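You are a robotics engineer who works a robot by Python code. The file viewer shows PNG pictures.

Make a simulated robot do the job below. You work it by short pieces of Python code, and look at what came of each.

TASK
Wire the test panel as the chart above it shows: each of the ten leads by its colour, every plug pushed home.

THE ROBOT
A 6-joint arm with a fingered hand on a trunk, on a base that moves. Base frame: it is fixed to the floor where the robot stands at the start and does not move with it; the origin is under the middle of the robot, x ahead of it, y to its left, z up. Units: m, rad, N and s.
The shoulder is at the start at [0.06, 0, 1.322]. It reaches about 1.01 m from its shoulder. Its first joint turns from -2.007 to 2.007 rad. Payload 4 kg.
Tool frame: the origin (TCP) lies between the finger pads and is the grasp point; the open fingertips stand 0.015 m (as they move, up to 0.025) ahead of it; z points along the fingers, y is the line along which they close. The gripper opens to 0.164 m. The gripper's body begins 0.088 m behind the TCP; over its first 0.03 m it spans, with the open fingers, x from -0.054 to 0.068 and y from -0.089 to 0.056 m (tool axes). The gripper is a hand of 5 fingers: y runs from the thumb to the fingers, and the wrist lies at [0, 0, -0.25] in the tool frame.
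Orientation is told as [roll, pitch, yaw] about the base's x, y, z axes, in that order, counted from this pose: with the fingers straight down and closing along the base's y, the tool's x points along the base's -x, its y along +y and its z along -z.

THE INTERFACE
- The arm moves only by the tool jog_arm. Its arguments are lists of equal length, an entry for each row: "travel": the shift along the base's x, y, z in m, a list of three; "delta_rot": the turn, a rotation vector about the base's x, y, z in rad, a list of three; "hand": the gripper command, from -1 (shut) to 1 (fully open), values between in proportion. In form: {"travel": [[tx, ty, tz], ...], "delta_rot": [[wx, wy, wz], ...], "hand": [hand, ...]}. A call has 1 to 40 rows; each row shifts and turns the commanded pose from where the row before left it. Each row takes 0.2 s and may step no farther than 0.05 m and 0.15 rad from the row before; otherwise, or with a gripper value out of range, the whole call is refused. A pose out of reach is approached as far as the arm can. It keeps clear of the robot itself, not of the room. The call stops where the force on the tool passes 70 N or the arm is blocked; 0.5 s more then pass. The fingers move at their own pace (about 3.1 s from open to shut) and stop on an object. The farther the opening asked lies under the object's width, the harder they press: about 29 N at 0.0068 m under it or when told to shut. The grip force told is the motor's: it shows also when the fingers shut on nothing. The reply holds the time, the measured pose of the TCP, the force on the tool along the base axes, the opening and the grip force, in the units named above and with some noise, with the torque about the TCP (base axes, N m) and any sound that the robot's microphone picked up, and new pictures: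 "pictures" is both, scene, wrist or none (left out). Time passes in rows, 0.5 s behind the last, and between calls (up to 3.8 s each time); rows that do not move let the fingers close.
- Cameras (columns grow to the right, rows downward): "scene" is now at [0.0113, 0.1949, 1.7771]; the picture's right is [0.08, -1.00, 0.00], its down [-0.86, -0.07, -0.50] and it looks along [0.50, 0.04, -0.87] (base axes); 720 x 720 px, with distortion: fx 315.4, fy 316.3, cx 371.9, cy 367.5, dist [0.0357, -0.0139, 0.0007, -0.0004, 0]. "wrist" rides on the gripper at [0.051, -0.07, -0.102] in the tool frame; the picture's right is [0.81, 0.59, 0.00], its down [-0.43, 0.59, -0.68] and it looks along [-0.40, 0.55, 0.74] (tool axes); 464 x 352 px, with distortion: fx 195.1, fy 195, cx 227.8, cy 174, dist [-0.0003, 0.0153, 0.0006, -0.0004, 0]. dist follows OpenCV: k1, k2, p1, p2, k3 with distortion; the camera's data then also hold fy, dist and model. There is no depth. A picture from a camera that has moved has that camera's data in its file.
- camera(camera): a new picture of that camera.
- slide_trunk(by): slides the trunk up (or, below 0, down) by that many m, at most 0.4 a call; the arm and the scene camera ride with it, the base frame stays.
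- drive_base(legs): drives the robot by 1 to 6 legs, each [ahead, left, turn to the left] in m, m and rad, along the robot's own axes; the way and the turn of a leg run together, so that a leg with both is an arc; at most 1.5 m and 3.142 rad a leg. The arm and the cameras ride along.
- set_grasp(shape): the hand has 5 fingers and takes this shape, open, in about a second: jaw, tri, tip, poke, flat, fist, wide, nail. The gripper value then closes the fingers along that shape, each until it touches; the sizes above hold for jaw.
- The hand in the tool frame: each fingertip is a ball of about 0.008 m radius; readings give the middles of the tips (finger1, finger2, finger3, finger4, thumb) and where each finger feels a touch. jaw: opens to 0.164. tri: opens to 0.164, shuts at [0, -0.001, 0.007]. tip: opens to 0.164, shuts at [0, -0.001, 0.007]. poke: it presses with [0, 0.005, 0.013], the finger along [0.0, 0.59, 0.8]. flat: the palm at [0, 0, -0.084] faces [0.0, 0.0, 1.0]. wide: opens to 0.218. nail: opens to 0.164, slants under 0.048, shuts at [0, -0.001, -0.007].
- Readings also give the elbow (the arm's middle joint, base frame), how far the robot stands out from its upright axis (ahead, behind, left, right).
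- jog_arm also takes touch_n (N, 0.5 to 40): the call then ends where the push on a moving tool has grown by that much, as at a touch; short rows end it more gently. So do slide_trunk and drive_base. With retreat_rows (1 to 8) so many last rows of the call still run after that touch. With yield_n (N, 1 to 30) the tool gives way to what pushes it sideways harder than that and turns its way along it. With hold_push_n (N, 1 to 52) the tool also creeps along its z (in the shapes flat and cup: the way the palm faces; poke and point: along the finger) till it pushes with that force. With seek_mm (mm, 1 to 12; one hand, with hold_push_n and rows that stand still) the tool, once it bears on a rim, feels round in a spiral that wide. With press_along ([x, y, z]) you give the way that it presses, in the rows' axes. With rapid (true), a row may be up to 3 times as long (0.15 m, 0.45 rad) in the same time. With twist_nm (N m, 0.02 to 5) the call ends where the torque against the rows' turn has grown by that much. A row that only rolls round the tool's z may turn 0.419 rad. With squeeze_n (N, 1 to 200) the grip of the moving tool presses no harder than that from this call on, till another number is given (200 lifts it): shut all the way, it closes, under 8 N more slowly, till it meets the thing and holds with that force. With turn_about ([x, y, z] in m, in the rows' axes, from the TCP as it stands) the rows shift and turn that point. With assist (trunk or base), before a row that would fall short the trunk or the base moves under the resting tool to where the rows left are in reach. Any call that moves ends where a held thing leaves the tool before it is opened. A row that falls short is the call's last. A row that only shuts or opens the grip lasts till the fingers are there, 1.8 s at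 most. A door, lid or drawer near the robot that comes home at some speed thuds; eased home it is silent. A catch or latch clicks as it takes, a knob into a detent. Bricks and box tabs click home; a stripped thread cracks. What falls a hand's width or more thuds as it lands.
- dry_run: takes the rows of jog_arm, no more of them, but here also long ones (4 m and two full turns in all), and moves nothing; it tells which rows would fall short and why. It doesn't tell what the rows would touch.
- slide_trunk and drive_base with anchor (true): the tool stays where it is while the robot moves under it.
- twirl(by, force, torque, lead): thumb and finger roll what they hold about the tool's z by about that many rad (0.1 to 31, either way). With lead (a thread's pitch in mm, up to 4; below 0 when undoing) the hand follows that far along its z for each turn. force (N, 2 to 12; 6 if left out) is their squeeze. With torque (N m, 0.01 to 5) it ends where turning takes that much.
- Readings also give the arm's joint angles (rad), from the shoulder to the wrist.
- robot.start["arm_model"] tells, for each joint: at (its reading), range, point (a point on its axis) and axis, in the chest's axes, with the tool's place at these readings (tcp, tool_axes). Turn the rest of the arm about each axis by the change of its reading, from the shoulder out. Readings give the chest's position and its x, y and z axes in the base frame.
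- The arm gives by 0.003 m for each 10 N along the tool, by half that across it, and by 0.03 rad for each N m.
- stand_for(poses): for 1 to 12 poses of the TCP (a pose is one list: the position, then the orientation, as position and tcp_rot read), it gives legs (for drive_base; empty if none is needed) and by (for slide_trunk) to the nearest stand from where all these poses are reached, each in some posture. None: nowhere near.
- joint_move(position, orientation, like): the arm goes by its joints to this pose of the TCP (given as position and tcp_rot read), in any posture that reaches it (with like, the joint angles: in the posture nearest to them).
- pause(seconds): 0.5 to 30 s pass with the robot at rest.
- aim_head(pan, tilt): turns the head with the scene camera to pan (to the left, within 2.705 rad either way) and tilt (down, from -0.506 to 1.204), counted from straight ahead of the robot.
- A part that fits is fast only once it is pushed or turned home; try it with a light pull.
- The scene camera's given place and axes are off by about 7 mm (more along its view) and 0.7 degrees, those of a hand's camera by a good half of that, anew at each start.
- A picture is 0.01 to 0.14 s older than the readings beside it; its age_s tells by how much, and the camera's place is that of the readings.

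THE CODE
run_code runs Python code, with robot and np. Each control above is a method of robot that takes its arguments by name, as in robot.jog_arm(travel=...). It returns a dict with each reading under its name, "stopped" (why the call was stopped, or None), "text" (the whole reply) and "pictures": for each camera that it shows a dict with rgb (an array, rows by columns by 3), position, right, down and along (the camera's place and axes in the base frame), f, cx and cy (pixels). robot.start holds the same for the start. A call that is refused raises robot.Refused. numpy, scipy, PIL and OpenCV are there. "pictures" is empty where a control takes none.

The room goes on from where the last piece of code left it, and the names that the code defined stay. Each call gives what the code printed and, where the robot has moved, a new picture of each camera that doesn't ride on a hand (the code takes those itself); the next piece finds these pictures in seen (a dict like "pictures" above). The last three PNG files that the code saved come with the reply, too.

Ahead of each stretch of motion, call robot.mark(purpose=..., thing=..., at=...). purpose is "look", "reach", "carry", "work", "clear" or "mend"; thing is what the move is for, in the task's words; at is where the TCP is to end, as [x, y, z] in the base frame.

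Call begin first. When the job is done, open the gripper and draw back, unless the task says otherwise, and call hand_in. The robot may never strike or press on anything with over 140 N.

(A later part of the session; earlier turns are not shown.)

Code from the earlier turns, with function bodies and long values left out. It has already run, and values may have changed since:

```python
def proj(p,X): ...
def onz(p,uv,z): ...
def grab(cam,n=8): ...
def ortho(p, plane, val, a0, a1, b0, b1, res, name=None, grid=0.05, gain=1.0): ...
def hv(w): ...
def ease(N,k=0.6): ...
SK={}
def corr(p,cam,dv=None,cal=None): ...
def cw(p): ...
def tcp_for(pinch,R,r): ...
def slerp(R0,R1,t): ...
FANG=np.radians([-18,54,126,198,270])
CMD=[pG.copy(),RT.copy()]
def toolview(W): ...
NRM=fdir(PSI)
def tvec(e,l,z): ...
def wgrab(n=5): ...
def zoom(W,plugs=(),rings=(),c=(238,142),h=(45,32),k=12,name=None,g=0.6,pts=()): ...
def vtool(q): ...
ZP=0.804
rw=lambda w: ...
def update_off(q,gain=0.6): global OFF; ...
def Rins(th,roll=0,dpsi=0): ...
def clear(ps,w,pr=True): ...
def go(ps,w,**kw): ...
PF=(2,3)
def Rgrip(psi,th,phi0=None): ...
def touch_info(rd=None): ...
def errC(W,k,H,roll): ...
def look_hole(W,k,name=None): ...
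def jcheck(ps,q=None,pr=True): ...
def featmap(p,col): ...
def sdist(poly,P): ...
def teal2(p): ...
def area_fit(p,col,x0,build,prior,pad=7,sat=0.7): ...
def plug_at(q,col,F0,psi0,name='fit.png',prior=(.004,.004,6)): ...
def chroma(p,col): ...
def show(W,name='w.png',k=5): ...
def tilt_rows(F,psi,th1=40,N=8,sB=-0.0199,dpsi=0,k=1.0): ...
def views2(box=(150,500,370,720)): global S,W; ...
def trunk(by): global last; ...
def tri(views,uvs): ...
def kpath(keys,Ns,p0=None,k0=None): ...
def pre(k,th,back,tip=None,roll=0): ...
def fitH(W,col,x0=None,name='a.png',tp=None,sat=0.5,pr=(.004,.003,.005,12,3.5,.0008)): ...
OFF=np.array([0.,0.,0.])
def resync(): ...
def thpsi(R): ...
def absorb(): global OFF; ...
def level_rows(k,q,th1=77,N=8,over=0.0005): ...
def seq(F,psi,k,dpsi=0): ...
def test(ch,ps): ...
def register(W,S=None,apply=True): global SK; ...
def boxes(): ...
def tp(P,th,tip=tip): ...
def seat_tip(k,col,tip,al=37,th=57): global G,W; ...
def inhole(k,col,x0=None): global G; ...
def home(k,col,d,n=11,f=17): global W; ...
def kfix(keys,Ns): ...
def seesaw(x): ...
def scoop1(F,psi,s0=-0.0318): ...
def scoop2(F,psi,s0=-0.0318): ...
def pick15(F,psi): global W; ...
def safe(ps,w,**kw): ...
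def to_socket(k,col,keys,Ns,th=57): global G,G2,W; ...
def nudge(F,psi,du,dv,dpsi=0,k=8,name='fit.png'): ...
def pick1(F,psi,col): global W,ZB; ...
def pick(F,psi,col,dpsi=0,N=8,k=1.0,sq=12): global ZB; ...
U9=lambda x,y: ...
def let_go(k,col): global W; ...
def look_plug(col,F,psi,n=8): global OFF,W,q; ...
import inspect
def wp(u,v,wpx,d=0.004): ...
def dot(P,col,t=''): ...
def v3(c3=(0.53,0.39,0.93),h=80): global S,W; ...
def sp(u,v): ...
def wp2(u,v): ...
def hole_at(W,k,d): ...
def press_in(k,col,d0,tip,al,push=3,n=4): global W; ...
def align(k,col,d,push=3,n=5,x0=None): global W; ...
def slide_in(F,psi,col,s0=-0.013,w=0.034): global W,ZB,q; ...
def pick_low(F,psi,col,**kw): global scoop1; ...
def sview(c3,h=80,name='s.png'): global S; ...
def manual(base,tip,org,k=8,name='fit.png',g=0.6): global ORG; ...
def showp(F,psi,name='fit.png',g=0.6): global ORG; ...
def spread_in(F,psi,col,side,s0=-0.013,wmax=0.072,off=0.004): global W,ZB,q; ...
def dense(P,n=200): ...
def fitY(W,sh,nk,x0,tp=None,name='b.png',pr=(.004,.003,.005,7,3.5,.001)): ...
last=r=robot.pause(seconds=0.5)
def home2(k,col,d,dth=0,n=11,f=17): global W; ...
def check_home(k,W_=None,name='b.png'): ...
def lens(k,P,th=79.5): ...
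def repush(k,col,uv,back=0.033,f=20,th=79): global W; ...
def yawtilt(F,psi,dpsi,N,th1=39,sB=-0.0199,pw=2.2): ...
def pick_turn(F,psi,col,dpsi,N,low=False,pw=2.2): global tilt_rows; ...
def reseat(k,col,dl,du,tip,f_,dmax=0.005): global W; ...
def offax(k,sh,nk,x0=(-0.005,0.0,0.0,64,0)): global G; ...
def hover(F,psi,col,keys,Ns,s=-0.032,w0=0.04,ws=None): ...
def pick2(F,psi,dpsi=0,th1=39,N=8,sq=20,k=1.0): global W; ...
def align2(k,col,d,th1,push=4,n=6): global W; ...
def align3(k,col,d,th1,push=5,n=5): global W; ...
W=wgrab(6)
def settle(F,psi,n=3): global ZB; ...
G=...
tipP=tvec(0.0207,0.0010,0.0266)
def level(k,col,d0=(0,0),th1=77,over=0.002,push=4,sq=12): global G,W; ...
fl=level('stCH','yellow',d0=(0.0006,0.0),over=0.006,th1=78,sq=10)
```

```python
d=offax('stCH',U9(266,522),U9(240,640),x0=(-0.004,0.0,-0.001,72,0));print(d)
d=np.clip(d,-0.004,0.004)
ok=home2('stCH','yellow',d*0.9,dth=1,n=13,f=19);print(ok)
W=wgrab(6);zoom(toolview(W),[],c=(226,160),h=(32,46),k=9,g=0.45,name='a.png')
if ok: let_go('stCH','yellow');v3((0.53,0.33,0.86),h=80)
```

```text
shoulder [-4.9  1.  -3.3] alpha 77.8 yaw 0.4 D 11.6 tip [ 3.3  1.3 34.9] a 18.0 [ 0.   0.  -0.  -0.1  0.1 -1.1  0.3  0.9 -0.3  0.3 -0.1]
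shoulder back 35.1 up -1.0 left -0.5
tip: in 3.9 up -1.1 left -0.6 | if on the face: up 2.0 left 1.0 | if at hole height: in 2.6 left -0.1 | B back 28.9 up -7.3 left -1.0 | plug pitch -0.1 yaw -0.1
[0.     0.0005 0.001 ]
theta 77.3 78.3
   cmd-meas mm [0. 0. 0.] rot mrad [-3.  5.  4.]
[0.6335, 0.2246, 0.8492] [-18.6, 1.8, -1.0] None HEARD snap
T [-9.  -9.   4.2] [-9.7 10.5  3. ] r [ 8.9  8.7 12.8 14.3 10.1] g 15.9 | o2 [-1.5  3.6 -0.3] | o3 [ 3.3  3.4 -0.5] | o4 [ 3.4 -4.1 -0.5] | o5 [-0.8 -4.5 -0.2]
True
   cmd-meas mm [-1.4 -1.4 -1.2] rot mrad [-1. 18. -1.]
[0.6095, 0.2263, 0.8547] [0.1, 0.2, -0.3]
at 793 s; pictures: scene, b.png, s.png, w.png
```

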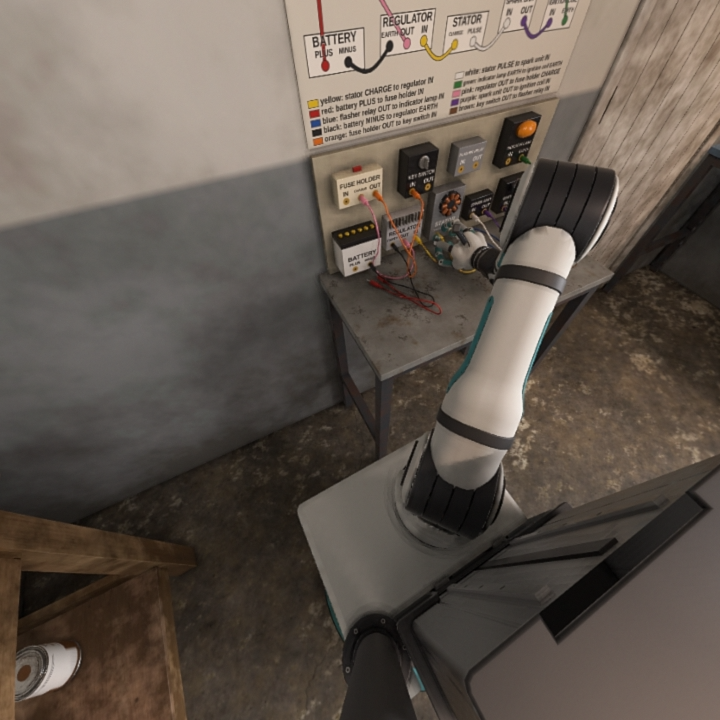

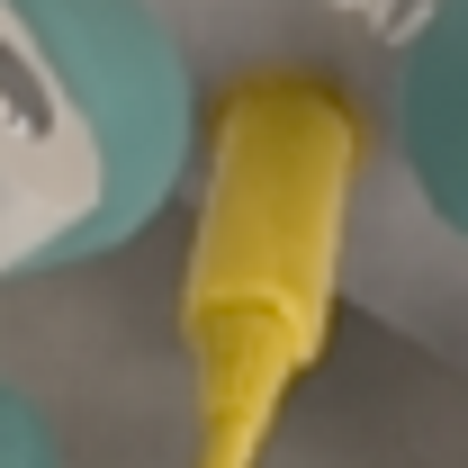

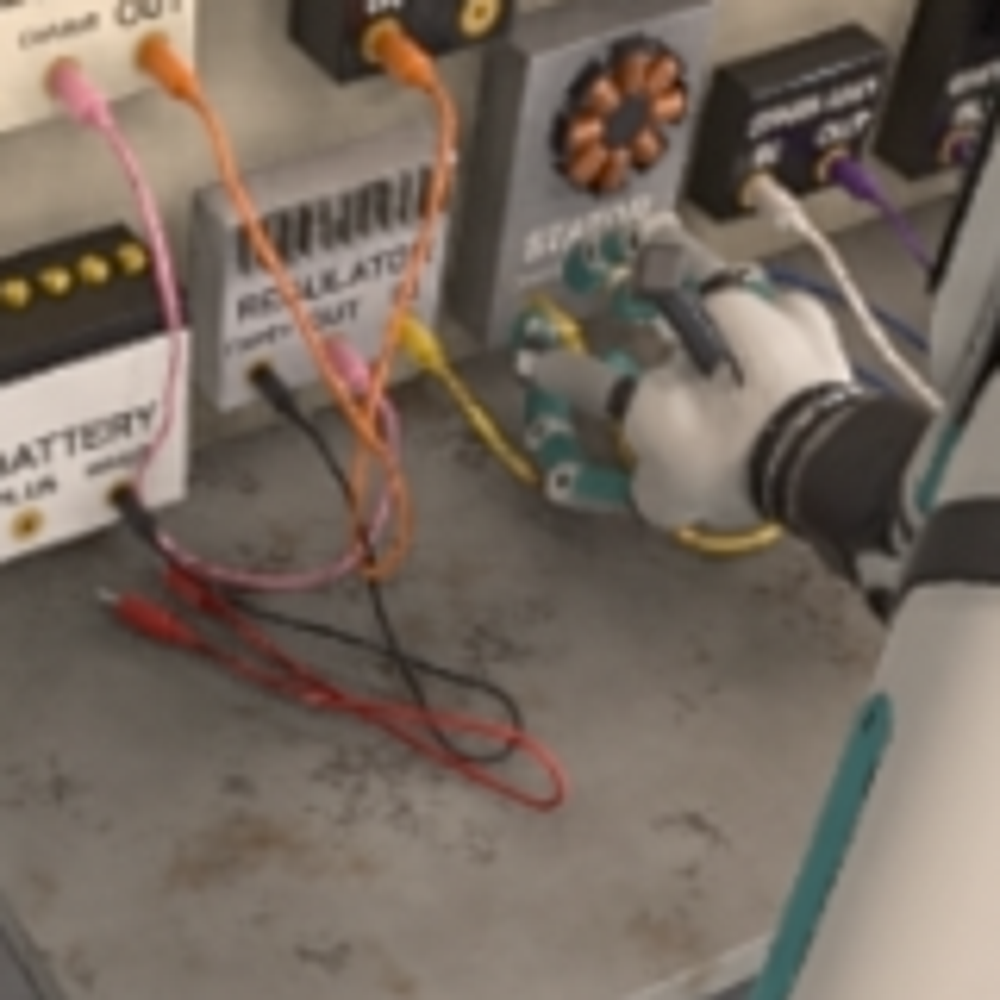

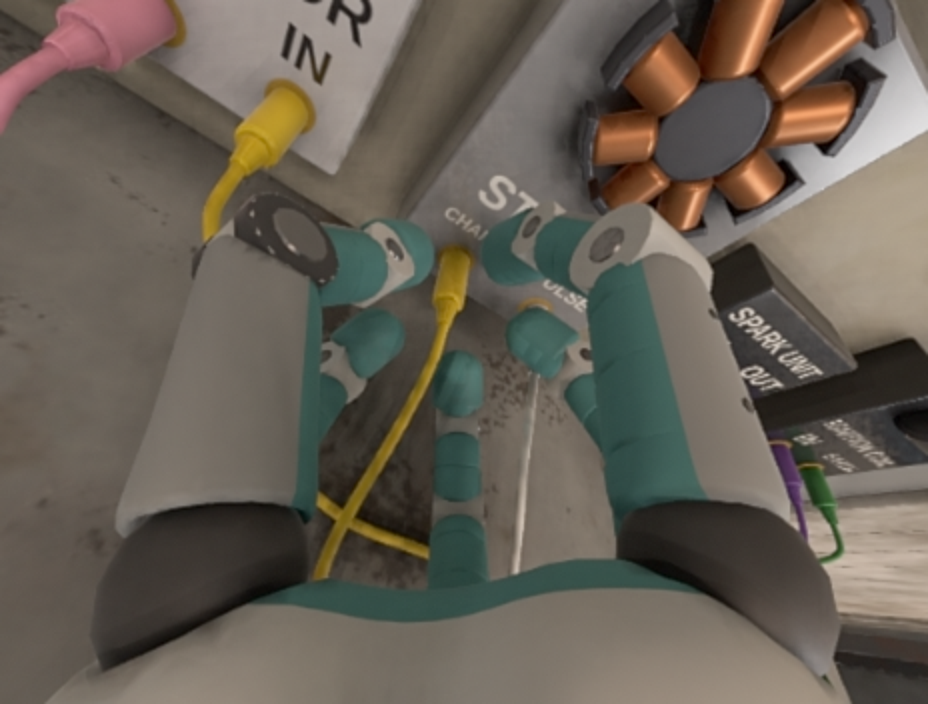

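```python
S=grab('scene',16);Sc=corr(S,'scene');a=ortho(Sc,'z',0.801,0.30,0.56,0.36,0.65,0.00028,'a.png',gain=1.7)
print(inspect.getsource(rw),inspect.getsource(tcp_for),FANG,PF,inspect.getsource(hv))
```

```text
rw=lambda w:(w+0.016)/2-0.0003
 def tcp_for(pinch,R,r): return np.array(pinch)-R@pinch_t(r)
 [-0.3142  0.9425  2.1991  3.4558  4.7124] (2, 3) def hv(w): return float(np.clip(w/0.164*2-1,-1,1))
at 793 s; pictures: a.png
```

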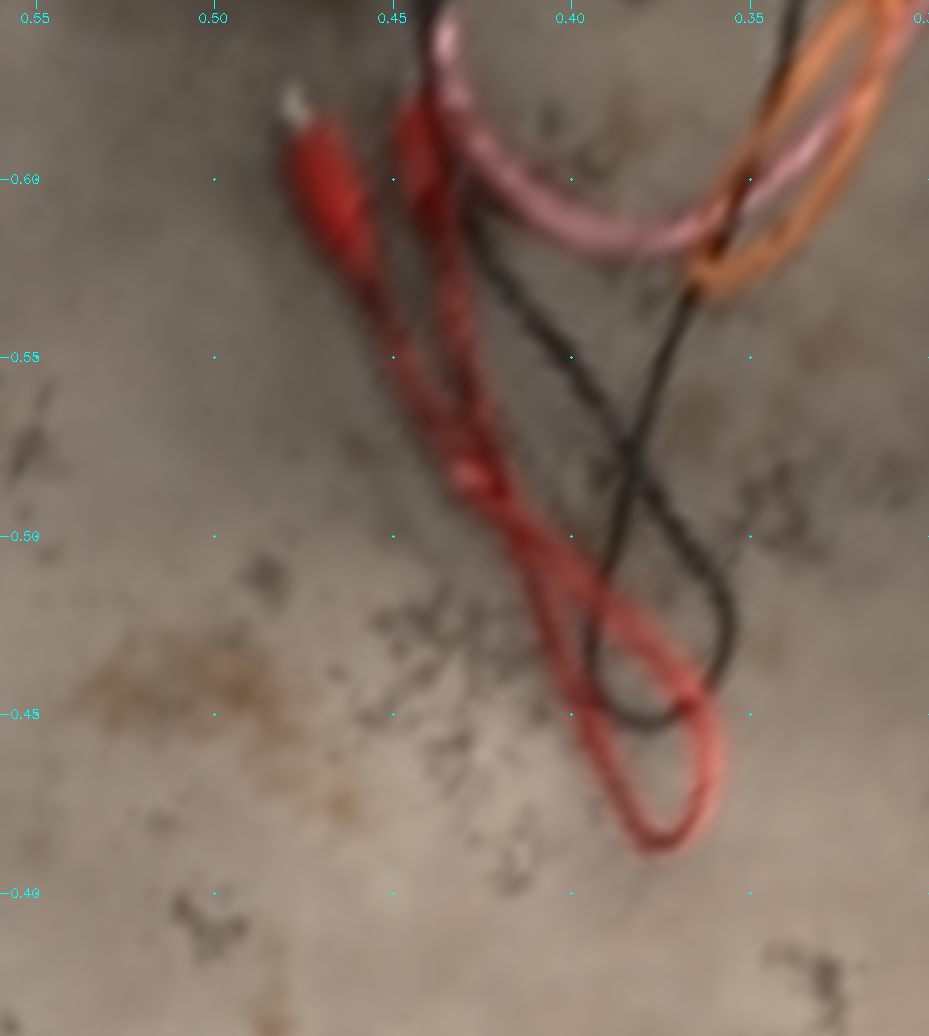

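```python
def f1pose(P,psi,th,w):
    R=Rgrip(psi,th);return np.array(P,float)-R@tvec(rw(w),0,0.007)-OFF,R
pT,RT=f1pose([0.425,0.383,0.862],-58,-18,0.06);print(pT)
keys=[(0.56,0.228,0.876,0,73),(0.495,0.255,0.925,2,50),(0.43,0.335,0.925,-14,14),(*pT,-58,-18)]
ps=kfix(keys,[4,6,8,11]);J=jcheck(ps,pr=False);print(J[:,1].min(),J[:,4].max(),J[:,2].max(),J[:,-1].max())
pull=[f1pose(P,-58,-18,0.06) for P in([0.425,0.383,0.81],[0.37,0.44,0.81],[0.325,0.53,0.81],[0.30,0.56,0.81])];print(jcheck(pull,q=np.array([J[-1,0],J[-1,1],0,*J[-1,2:6]]),pr=False).round(2))
if safe(ps,0.06):
    robot.mark(purpose='reach',thing='red lead',at=ps[-1][0].tolist())
    r=go(ps,[0.04]*14+[0.05]*3+[0.06]*12,squeeze_n=20);print(r['position'],r['contact_force'],r['stopped'],r.get('heard'));v3((0.46,0.41,0.83),h=55)
```

```text
[0.4071 0.4116 0.8803]
0.10290607267165353 1.3407547699138902 1.929689605609772 0.16346003120208574
[[ 0.65  0.39  1.82  0.12  1.23  2.19  0.    0.11]
 [ 0.62  0.2   2.09  0.13  1.15  2.21  0.    0.26]
 [ 0.49 -0.01  2.35  0.17  1.09  2.31  0.    0.26]
 [ 0.44 -0.11  2.45  0.19  1.07  2.34  0.    0.1 ]]
clearance mm {'statorcoil': (np.float64(12.1), 0), 'table': (np.float64(6.2), 0)} of 29
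rows 29 max joint step 0.16 ik err 0.0000 q end [0.65 0.32 1.78 0.11 1.34 2.21] j5 min 0.77 j6 -0.63 2.21
   cmd-meas mm [-1.  -0.3  1.5] rot mrad [18.  4. -4.]
[0.4081, 0.4119, 0.8788] [0.6, -0.1, 0.8] None None
at 800 s; pictures: scene, s.png, w.png
```

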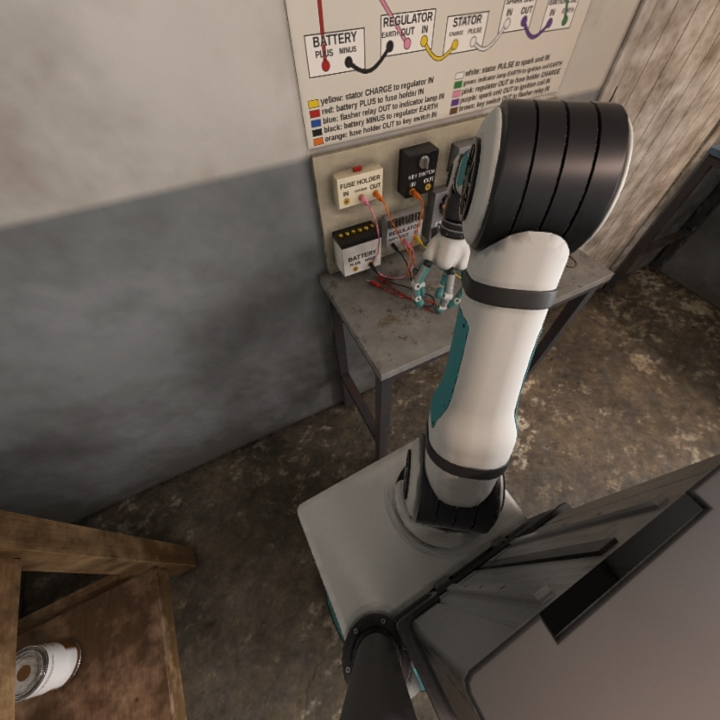

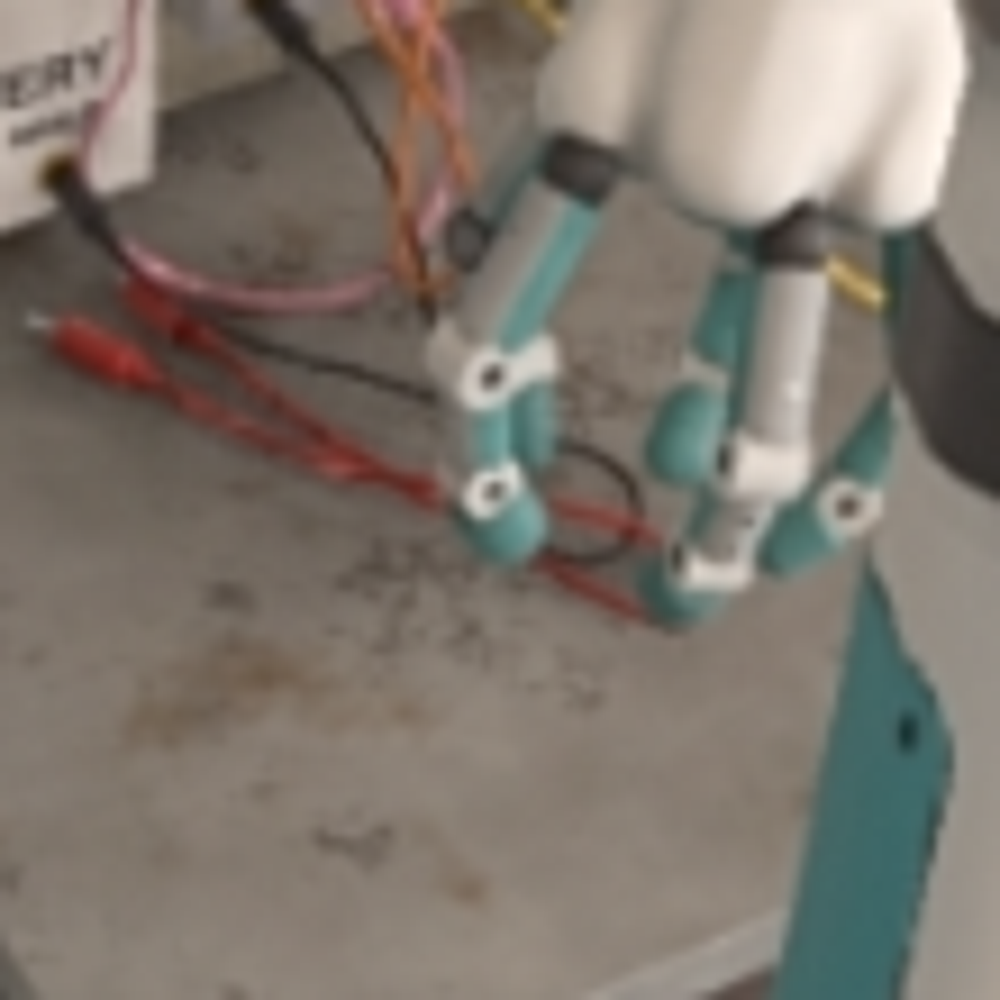

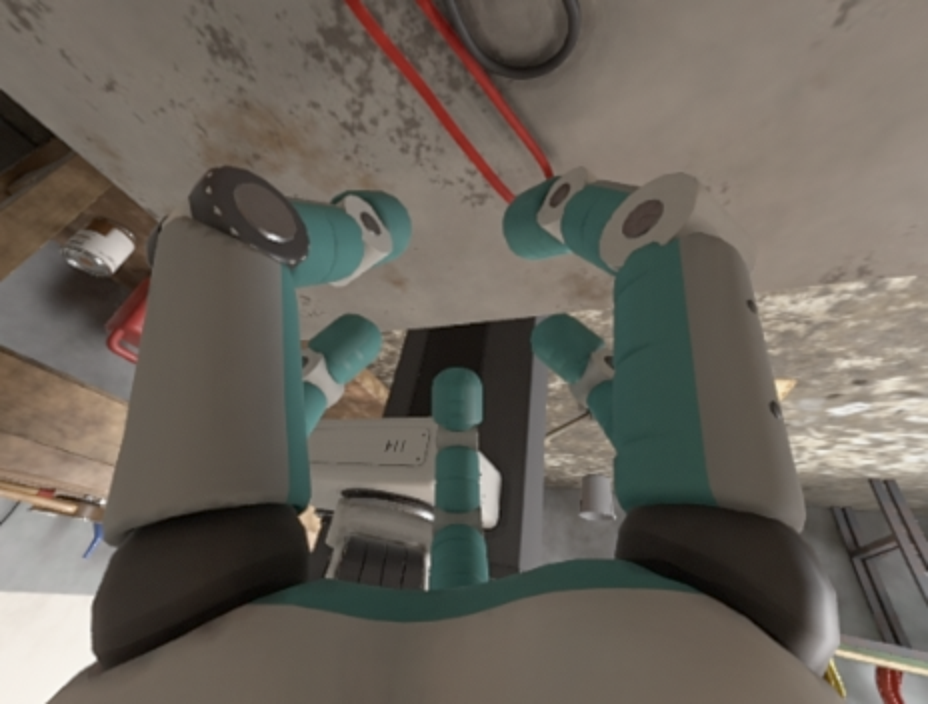

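```python
qw=cw(W)
def oxy(u,v): return np.array([0.65-v*0.00028,0.56-u*0.00028,0.801])
up=dense([(520,535),(600,590),(660,645),(705,705),(715,765),(695,825),(665,848)]);lo_=dense([(520,540),(550,630),(585,720),(625,810),(665,848)])
def match(curve,pts):
    for u in pts:
        uw=np.array(u)/2-0.5;best=None
        for s_ in curve:
            P=tri([Sc,qw],[proj(Sc,oxy(*s_)),uw]);e=np.linalg.norm(proj(qw,P)-uw)
            if best is None or e<best[0]: best=(e,P)
        print(u,best[1].round(4),round(best[0],1),onz(qw,uw,0.8005).round(4))
match(up,[(353,3),(400,62),(450,125),(485,168),(512,198)]);print();match(lo_,[(423,3),(470,62),(510,117),(548,172)])
print(onz(qw,np.array((520,74))/2-0.5,0.8005),qw['position'])
```

```text
(353, 3) [0.487  0.423  0.8159] 0.2 [0.4852 0.4302 0.8005]
(400, 62) [0.4714 0.4139 0.8232] 0.1 [0.4661 0.4236 0.8005]
(450, 125) [0.453  0.4039 0.8307] 0.1 [0.441  0.4152 0.8005]
(485, 168) [0.4387 0.3966 0.8352] 0.1 [0.4202 0.4079 0.8005]
(512, 198) [0.4269 0.3906 0.8374] 0.1 [0.4033 0.401  0.8005]

(423, 3) [0.4775 0.4081 0.8018] 0.1 [0.4773 0.4085 0.8005]
(470, 62) [0.458 0.4   0.801] 0.0 [0.4579 0.4001 0.8005]
(510, 117) [0.437  0.3919 0.8017] 0.1 [0.4365 0.3922 0.8005]
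(548, 172) [0.4141 0.3825 0.8059] 0.0 [0.4109 0.3834 0.8005]
[0.4488 0.385  0.8005] [0.5024 0.3579 0.955 ]
at 800 s; pictures: none, as the robot has not moved
```

```python
update_off(qw,1.0);absorb()
K=[([0.431,0.366,0.838],3),([0.431,0.368,0.817],3),([0.423,0.391,0.8145],3),([0.412,0.41,0.8105],2)]
keys=[(*f1pose(P,-58,-18,0.06)[0],-58,-18) for P,n in K];ps=kfix(keys,[n for P,n in K])
print(np.array([p+R@tvec(rw(0.06),0,0.007) for p,R in ps]).round(4));print(clear(ps,0.06))
robot.mark(purpose='work',thing='red lead',at=ps[-1][0].tolist())
r=go(ps,0.06);print(r['position'],r['contact_force'],r['stopped']);touch_info();v3((0.46,0.41,0.83),h=55)
```

```text
vis-cmd [ 1.6 -0.1 -2.6] OFF [ 1.6 -0.1 -2.6]
[[0.4274 0.3796 0.856 ]
 [0.4293 0.3725 0.8479]
 [0.431  0.366  0.838 ]
 [0.4317 0.3634 0.8288]
 [0.4316 0.3645 0.8216]
 [0.431  0.368  0.817 ]
 [0.43   0.3732 0.8154]
 [0.4278 0.3806 0.8152]
 [0.423  0.391  0.8145]
 [0.4159 0.4036 0.8121]
 [0.412  0.41   0.8105]]
clearance mm {'table': (np.float64(4.5), 10)} of 11
{'table': (np.float64(4.5), 10)}
   cmd-meas mm [ 0.3 -0.  -1.9] rot mrad [18.  4. -6.]
[0.3938, 0.4386, 0.8307] [0.7, 1.3, -0.9] None
T [-30.  -21.8   7. ] [-30.7  22.2   7.2] r [37.6 37.4 37.1 37.8 38.3] g 0.1
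at 802 s; pictures: scene, s.png, w.png
```

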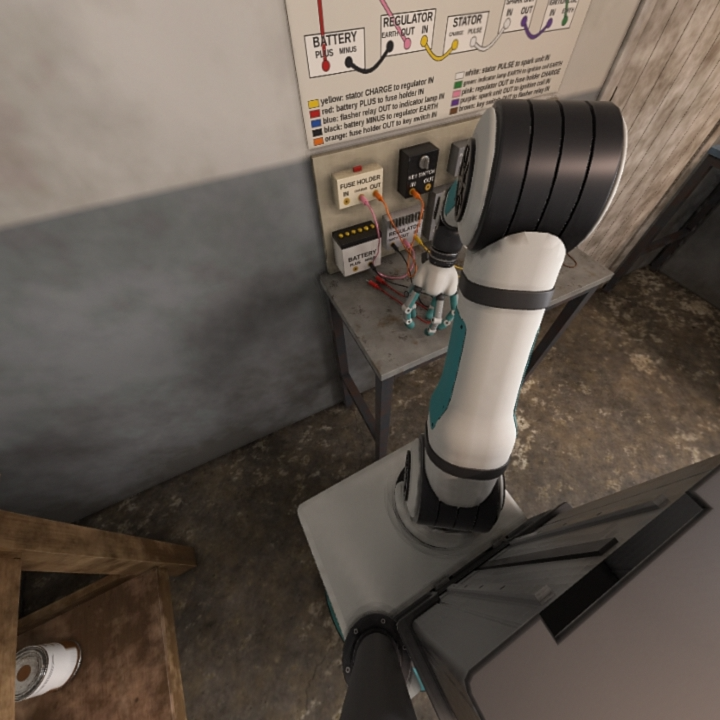

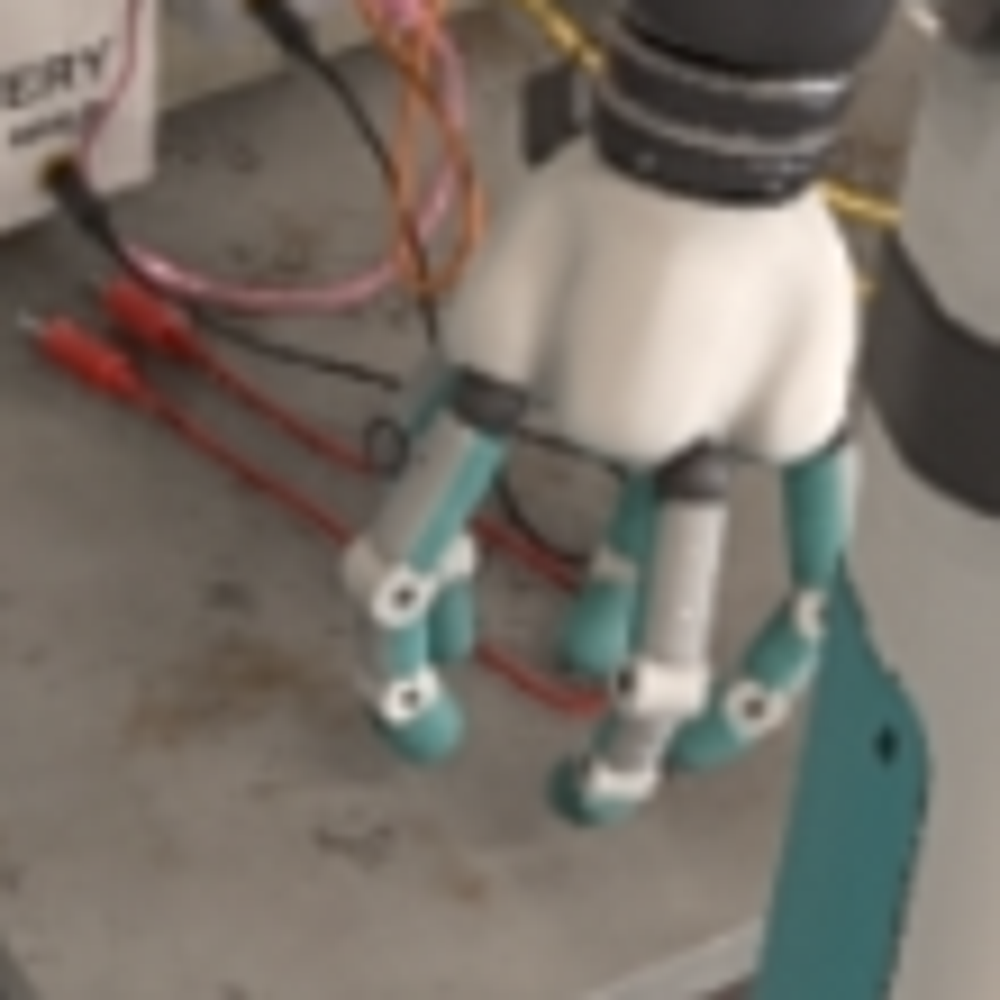

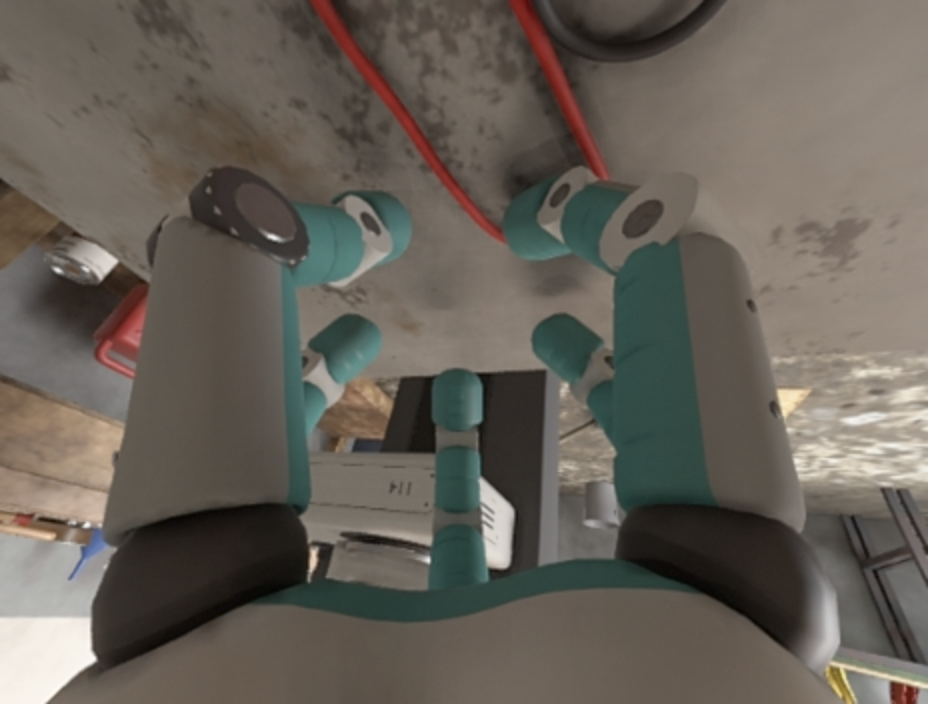

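```python
K=[([0.405,0.409,0.808],2),([0.382,0.435,0.808],3),([0.362,0.495,0.808],4),([0.343,0.548,0.808],4),([0.318,0.57,0.808],4)]
keys=[(*f1pose(P,-58,-18,0.06)[0],-58,-18) for P,n in K];ps=kfix(keys,[n for P,n in K]);ps=[(np.r_[p[:2],keys[0][2]] if i>0 else p,R) for i,(p,R) in enumerate(ps)]
J=jcheck(ps,pr=False);print(J[:,1].min(),J[:,2].max(),J[:,-2].max())
robot.mark(purpose='work',thing='red lead',at=ps[-1][0].tolist())
r=go(ps,0.06,hold_push_n=1.5,press_along=[0,0,-1]);print(r['position'],r['contact_force'],r['stopped']);touch_info();resync();v3((0.46,0.49,0.82),h=65)
```

```text
-0.06967285973684477 2.4150988340128983 9.905215655587474e-08
   cmd-meas mm [0. 0. 0.] rot mrad [19. 12. -6.]
[0.3005, 0.5998, 0.8269] [0.0, -0.6, 0.7] None
T [-30.  -21.8   7. ] [-30.7  22.2   7.2] r [37.6 37.4 37.1 37.8 38.3] g 0.1 | o1 [0.2 3.3 8.9]
at 806 s; pictures: scene, s.png, w.png
```

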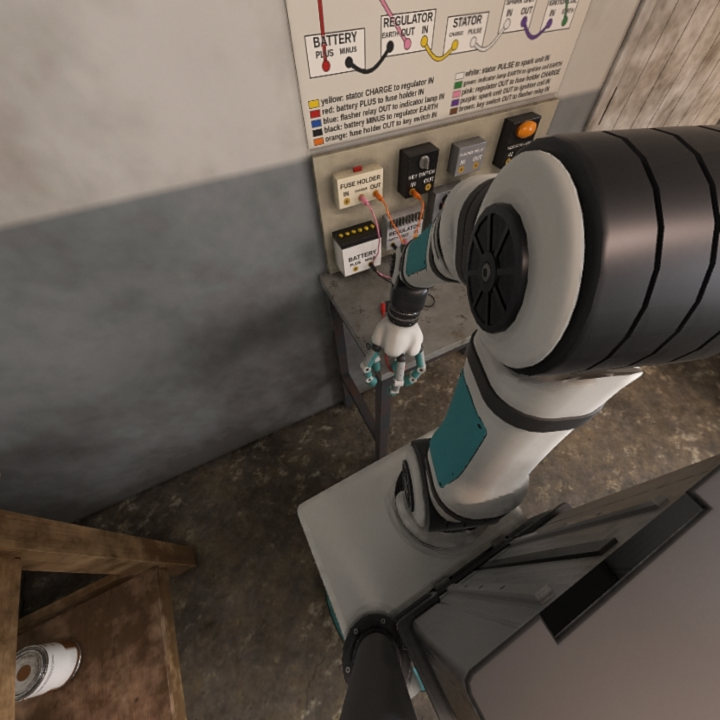

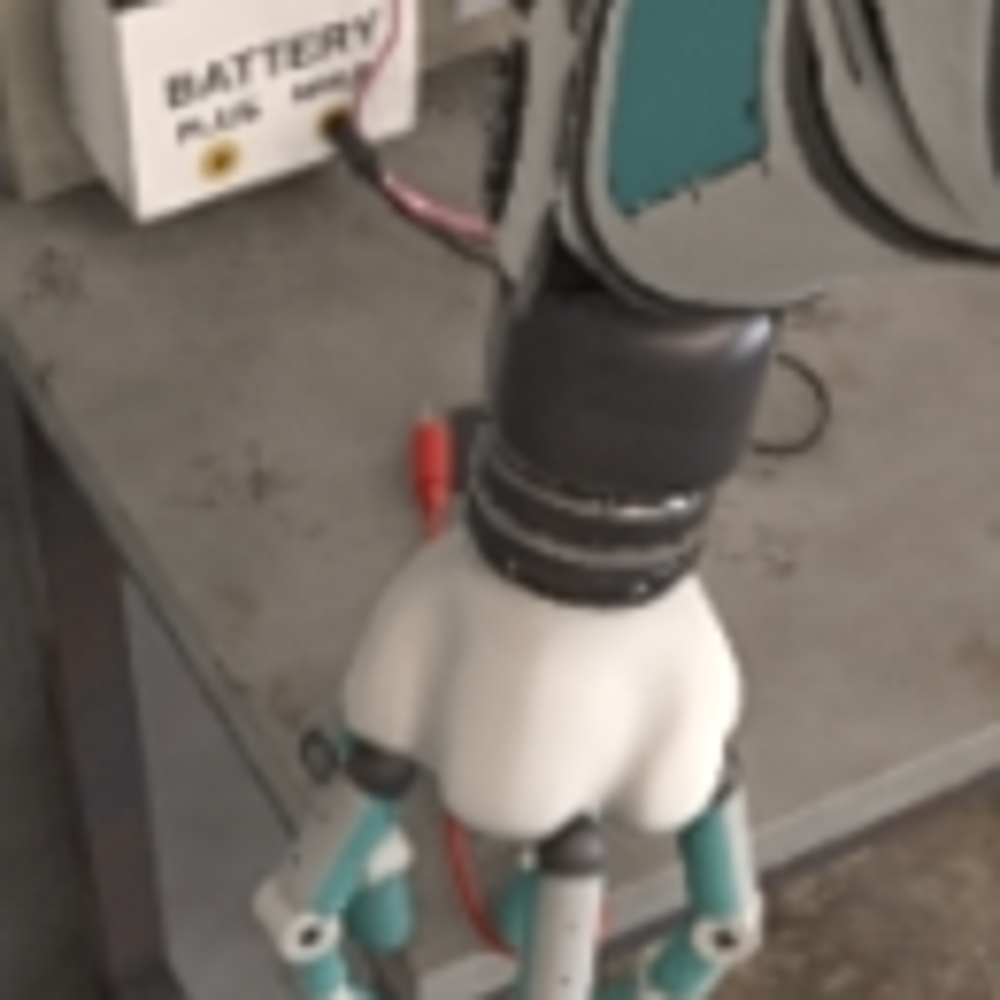

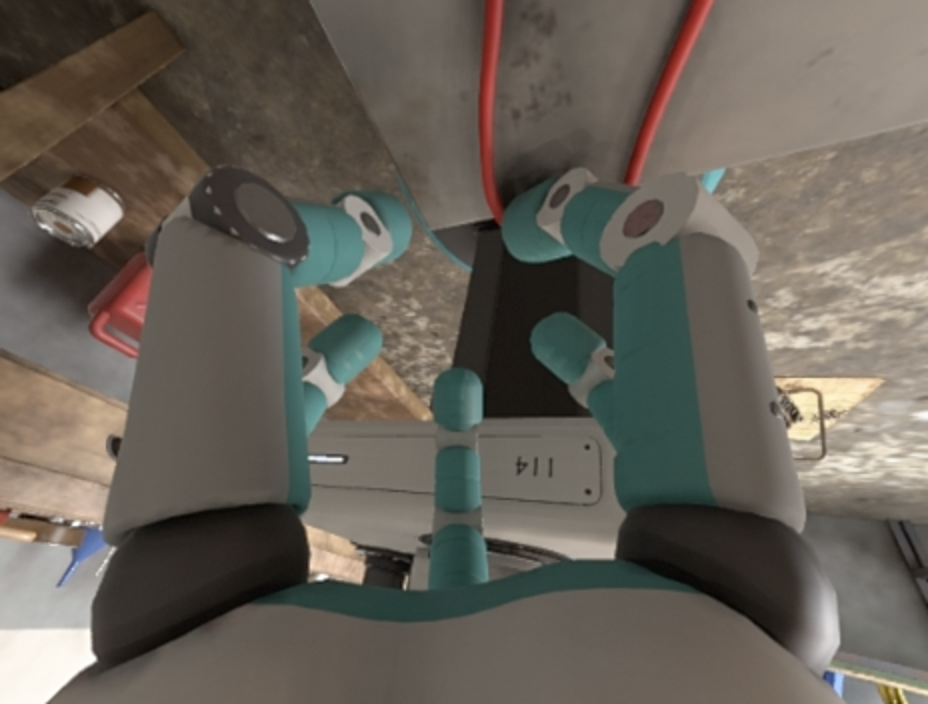

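```python
import inspect
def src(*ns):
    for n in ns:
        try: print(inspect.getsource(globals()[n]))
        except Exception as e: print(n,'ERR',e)
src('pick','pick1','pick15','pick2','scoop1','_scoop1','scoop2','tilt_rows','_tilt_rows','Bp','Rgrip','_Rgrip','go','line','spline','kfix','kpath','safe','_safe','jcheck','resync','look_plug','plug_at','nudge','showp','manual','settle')
```

```text
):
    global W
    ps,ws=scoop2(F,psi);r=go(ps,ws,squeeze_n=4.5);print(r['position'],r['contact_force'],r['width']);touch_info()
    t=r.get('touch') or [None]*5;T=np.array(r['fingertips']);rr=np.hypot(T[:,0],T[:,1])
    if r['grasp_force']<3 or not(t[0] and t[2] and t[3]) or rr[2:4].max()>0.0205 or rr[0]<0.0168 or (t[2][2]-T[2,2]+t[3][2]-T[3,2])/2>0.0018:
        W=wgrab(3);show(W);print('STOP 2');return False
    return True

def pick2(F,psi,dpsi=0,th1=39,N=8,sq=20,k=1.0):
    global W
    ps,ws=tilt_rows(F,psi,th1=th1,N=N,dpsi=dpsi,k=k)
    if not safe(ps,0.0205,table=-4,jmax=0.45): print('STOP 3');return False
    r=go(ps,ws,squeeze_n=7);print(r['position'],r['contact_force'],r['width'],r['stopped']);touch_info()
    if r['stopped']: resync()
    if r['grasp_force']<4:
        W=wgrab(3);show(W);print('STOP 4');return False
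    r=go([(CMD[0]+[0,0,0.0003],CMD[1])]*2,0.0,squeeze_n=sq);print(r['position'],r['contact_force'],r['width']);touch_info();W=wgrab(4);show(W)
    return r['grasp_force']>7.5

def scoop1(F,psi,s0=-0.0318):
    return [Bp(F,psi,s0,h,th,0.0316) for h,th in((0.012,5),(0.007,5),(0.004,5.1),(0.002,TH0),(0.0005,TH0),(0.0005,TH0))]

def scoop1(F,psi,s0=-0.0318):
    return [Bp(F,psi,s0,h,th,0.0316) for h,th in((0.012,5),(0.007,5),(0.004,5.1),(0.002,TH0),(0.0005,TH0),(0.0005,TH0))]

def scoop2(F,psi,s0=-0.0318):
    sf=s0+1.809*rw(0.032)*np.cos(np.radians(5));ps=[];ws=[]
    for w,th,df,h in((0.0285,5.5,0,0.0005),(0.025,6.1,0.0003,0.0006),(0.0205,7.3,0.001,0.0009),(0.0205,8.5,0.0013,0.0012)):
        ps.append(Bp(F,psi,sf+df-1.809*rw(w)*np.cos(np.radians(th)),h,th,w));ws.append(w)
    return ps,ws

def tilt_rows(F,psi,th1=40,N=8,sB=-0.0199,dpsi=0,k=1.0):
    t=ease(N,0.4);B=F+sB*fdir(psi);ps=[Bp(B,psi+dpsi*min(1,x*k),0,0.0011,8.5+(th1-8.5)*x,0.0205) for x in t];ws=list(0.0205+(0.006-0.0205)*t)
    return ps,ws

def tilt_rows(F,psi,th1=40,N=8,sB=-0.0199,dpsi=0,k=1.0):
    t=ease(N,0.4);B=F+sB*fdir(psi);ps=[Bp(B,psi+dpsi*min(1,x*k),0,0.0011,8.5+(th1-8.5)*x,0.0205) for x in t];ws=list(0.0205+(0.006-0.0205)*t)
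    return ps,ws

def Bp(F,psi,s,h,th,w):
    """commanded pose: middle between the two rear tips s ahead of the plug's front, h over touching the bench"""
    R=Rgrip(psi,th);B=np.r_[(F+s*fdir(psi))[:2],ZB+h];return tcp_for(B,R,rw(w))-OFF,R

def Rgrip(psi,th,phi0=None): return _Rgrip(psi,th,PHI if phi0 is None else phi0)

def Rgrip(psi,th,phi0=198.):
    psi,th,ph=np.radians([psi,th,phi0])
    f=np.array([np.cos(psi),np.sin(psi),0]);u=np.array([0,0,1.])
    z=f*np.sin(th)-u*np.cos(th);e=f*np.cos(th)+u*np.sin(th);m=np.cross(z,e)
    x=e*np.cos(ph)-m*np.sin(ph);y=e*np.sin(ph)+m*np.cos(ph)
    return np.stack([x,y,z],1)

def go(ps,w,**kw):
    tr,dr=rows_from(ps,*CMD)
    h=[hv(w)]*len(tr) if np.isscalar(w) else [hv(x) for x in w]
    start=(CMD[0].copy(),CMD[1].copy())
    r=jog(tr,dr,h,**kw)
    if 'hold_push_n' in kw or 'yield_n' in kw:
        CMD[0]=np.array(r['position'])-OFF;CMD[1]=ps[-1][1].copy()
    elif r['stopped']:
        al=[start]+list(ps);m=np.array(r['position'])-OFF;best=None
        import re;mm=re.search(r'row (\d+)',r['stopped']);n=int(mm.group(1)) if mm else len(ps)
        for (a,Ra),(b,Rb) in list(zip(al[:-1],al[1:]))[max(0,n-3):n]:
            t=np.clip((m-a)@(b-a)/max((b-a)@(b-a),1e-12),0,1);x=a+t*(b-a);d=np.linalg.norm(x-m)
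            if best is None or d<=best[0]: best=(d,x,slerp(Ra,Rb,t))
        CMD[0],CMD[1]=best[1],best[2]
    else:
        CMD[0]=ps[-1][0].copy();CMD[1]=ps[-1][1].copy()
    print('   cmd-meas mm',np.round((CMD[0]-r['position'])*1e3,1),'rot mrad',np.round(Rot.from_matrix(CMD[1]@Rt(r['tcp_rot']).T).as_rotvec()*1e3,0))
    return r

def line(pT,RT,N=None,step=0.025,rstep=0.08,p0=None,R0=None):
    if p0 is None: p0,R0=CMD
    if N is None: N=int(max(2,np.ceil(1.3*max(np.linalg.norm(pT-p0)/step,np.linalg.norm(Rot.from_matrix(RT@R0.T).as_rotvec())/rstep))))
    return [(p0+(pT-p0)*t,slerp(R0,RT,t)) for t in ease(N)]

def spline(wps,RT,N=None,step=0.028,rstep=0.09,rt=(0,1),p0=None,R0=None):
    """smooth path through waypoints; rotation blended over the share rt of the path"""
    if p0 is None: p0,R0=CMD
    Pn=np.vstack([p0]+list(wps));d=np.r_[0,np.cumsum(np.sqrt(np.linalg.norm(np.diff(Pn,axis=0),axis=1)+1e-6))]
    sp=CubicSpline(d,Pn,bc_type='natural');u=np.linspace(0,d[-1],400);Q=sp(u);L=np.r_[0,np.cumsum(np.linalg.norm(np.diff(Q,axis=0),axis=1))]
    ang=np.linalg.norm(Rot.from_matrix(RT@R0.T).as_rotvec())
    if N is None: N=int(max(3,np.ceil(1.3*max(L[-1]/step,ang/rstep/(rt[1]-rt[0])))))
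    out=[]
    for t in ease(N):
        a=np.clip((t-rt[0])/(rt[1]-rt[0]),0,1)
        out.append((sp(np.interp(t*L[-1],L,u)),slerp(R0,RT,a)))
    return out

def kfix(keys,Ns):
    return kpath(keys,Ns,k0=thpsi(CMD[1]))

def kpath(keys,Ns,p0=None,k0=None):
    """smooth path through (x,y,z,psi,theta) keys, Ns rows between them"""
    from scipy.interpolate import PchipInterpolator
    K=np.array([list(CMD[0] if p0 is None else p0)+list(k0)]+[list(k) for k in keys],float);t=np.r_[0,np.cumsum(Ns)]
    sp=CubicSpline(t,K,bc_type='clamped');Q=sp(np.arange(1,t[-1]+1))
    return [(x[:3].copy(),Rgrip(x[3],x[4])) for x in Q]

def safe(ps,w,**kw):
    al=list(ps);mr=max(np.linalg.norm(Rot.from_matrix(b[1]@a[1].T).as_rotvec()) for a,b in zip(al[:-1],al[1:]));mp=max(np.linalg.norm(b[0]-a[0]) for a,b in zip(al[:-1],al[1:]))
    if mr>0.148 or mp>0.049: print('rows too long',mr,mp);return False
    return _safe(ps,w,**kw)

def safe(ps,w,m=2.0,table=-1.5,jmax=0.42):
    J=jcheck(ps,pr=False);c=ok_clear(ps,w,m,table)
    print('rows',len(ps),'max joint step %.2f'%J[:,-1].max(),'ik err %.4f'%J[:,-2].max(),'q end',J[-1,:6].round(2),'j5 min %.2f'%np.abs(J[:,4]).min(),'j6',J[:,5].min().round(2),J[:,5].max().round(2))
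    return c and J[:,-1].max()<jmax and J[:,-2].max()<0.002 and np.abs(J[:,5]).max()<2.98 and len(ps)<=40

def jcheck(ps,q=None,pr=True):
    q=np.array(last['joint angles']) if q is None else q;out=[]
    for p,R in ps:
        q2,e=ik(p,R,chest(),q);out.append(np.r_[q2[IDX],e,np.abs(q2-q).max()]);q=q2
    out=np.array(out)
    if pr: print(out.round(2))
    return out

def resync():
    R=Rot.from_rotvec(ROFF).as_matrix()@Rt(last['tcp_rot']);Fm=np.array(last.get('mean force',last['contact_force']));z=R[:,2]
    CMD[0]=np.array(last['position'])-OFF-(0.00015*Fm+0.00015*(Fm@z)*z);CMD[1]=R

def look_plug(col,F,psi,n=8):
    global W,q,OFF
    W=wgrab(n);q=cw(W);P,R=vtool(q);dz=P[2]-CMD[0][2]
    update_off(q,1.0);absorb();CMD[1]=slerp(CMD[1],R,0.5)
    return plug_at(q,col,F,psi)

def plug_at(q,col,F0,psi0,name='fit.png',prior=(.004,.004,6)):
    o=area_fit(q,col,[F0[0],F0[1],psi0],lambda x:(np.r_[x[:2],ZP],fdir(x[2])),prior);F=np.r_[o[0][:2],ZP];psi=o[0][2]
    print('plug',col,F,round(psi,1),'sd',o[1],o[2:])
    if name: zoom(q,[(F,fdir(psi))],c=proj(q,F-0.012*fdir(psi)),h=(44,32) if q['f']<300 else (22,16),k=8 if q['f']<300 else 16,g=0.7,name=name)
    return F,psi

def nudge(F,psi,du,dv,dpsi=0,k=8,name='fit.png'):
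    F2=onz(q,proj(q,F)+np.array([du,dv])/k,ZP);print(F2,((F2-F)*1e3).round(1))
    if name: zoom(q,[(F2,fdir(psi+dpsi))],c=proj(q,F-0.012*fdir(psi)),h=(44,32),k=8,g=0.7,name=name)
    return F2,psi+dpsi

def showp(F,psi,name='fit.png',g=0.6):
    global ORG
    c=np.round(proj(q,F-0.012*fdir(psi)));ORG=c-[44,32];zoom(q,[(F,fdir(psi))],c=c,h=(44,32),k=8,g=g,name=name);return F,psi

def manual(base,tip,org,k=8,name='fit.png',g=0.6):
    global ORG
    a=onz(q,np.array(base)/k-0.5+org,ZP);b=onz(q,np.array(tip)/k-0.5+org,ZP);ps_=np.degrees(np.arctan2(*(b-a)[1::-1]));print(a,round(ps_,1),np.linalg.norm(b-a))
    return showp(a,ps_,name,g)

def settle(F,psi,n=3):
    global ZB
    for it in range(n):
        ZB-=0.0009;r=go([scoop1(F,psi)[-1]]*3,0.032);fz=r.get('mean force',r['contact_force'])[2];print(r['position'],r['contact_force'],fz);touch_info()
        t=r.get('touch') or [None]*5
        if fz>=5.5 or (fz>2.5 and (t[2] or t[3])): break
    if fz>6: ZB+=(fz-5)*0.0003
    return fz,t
at 806 s; pictures: none, as the robot has not moved
```

```python
v3((0.48,0.48,0.81),h=90)
ortho(corr(S,'scene'),'z',ZP,0.33,0.62,0.29,0.66,0.0004,'o.png',gain=1.3);print(CMD[0],thpsi(CMD[1]),last['joint angles'])
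```

```text
[0.3005 0.5999 0.8267] (np.float64(-57.563039105141684), np.float64(-16.789322991598148)) [0.391, -0.084, 0.0, 2.424, 0.197, 1.049, 2.382]
at 806 s; pictures: s.png, w.png, o.png
```

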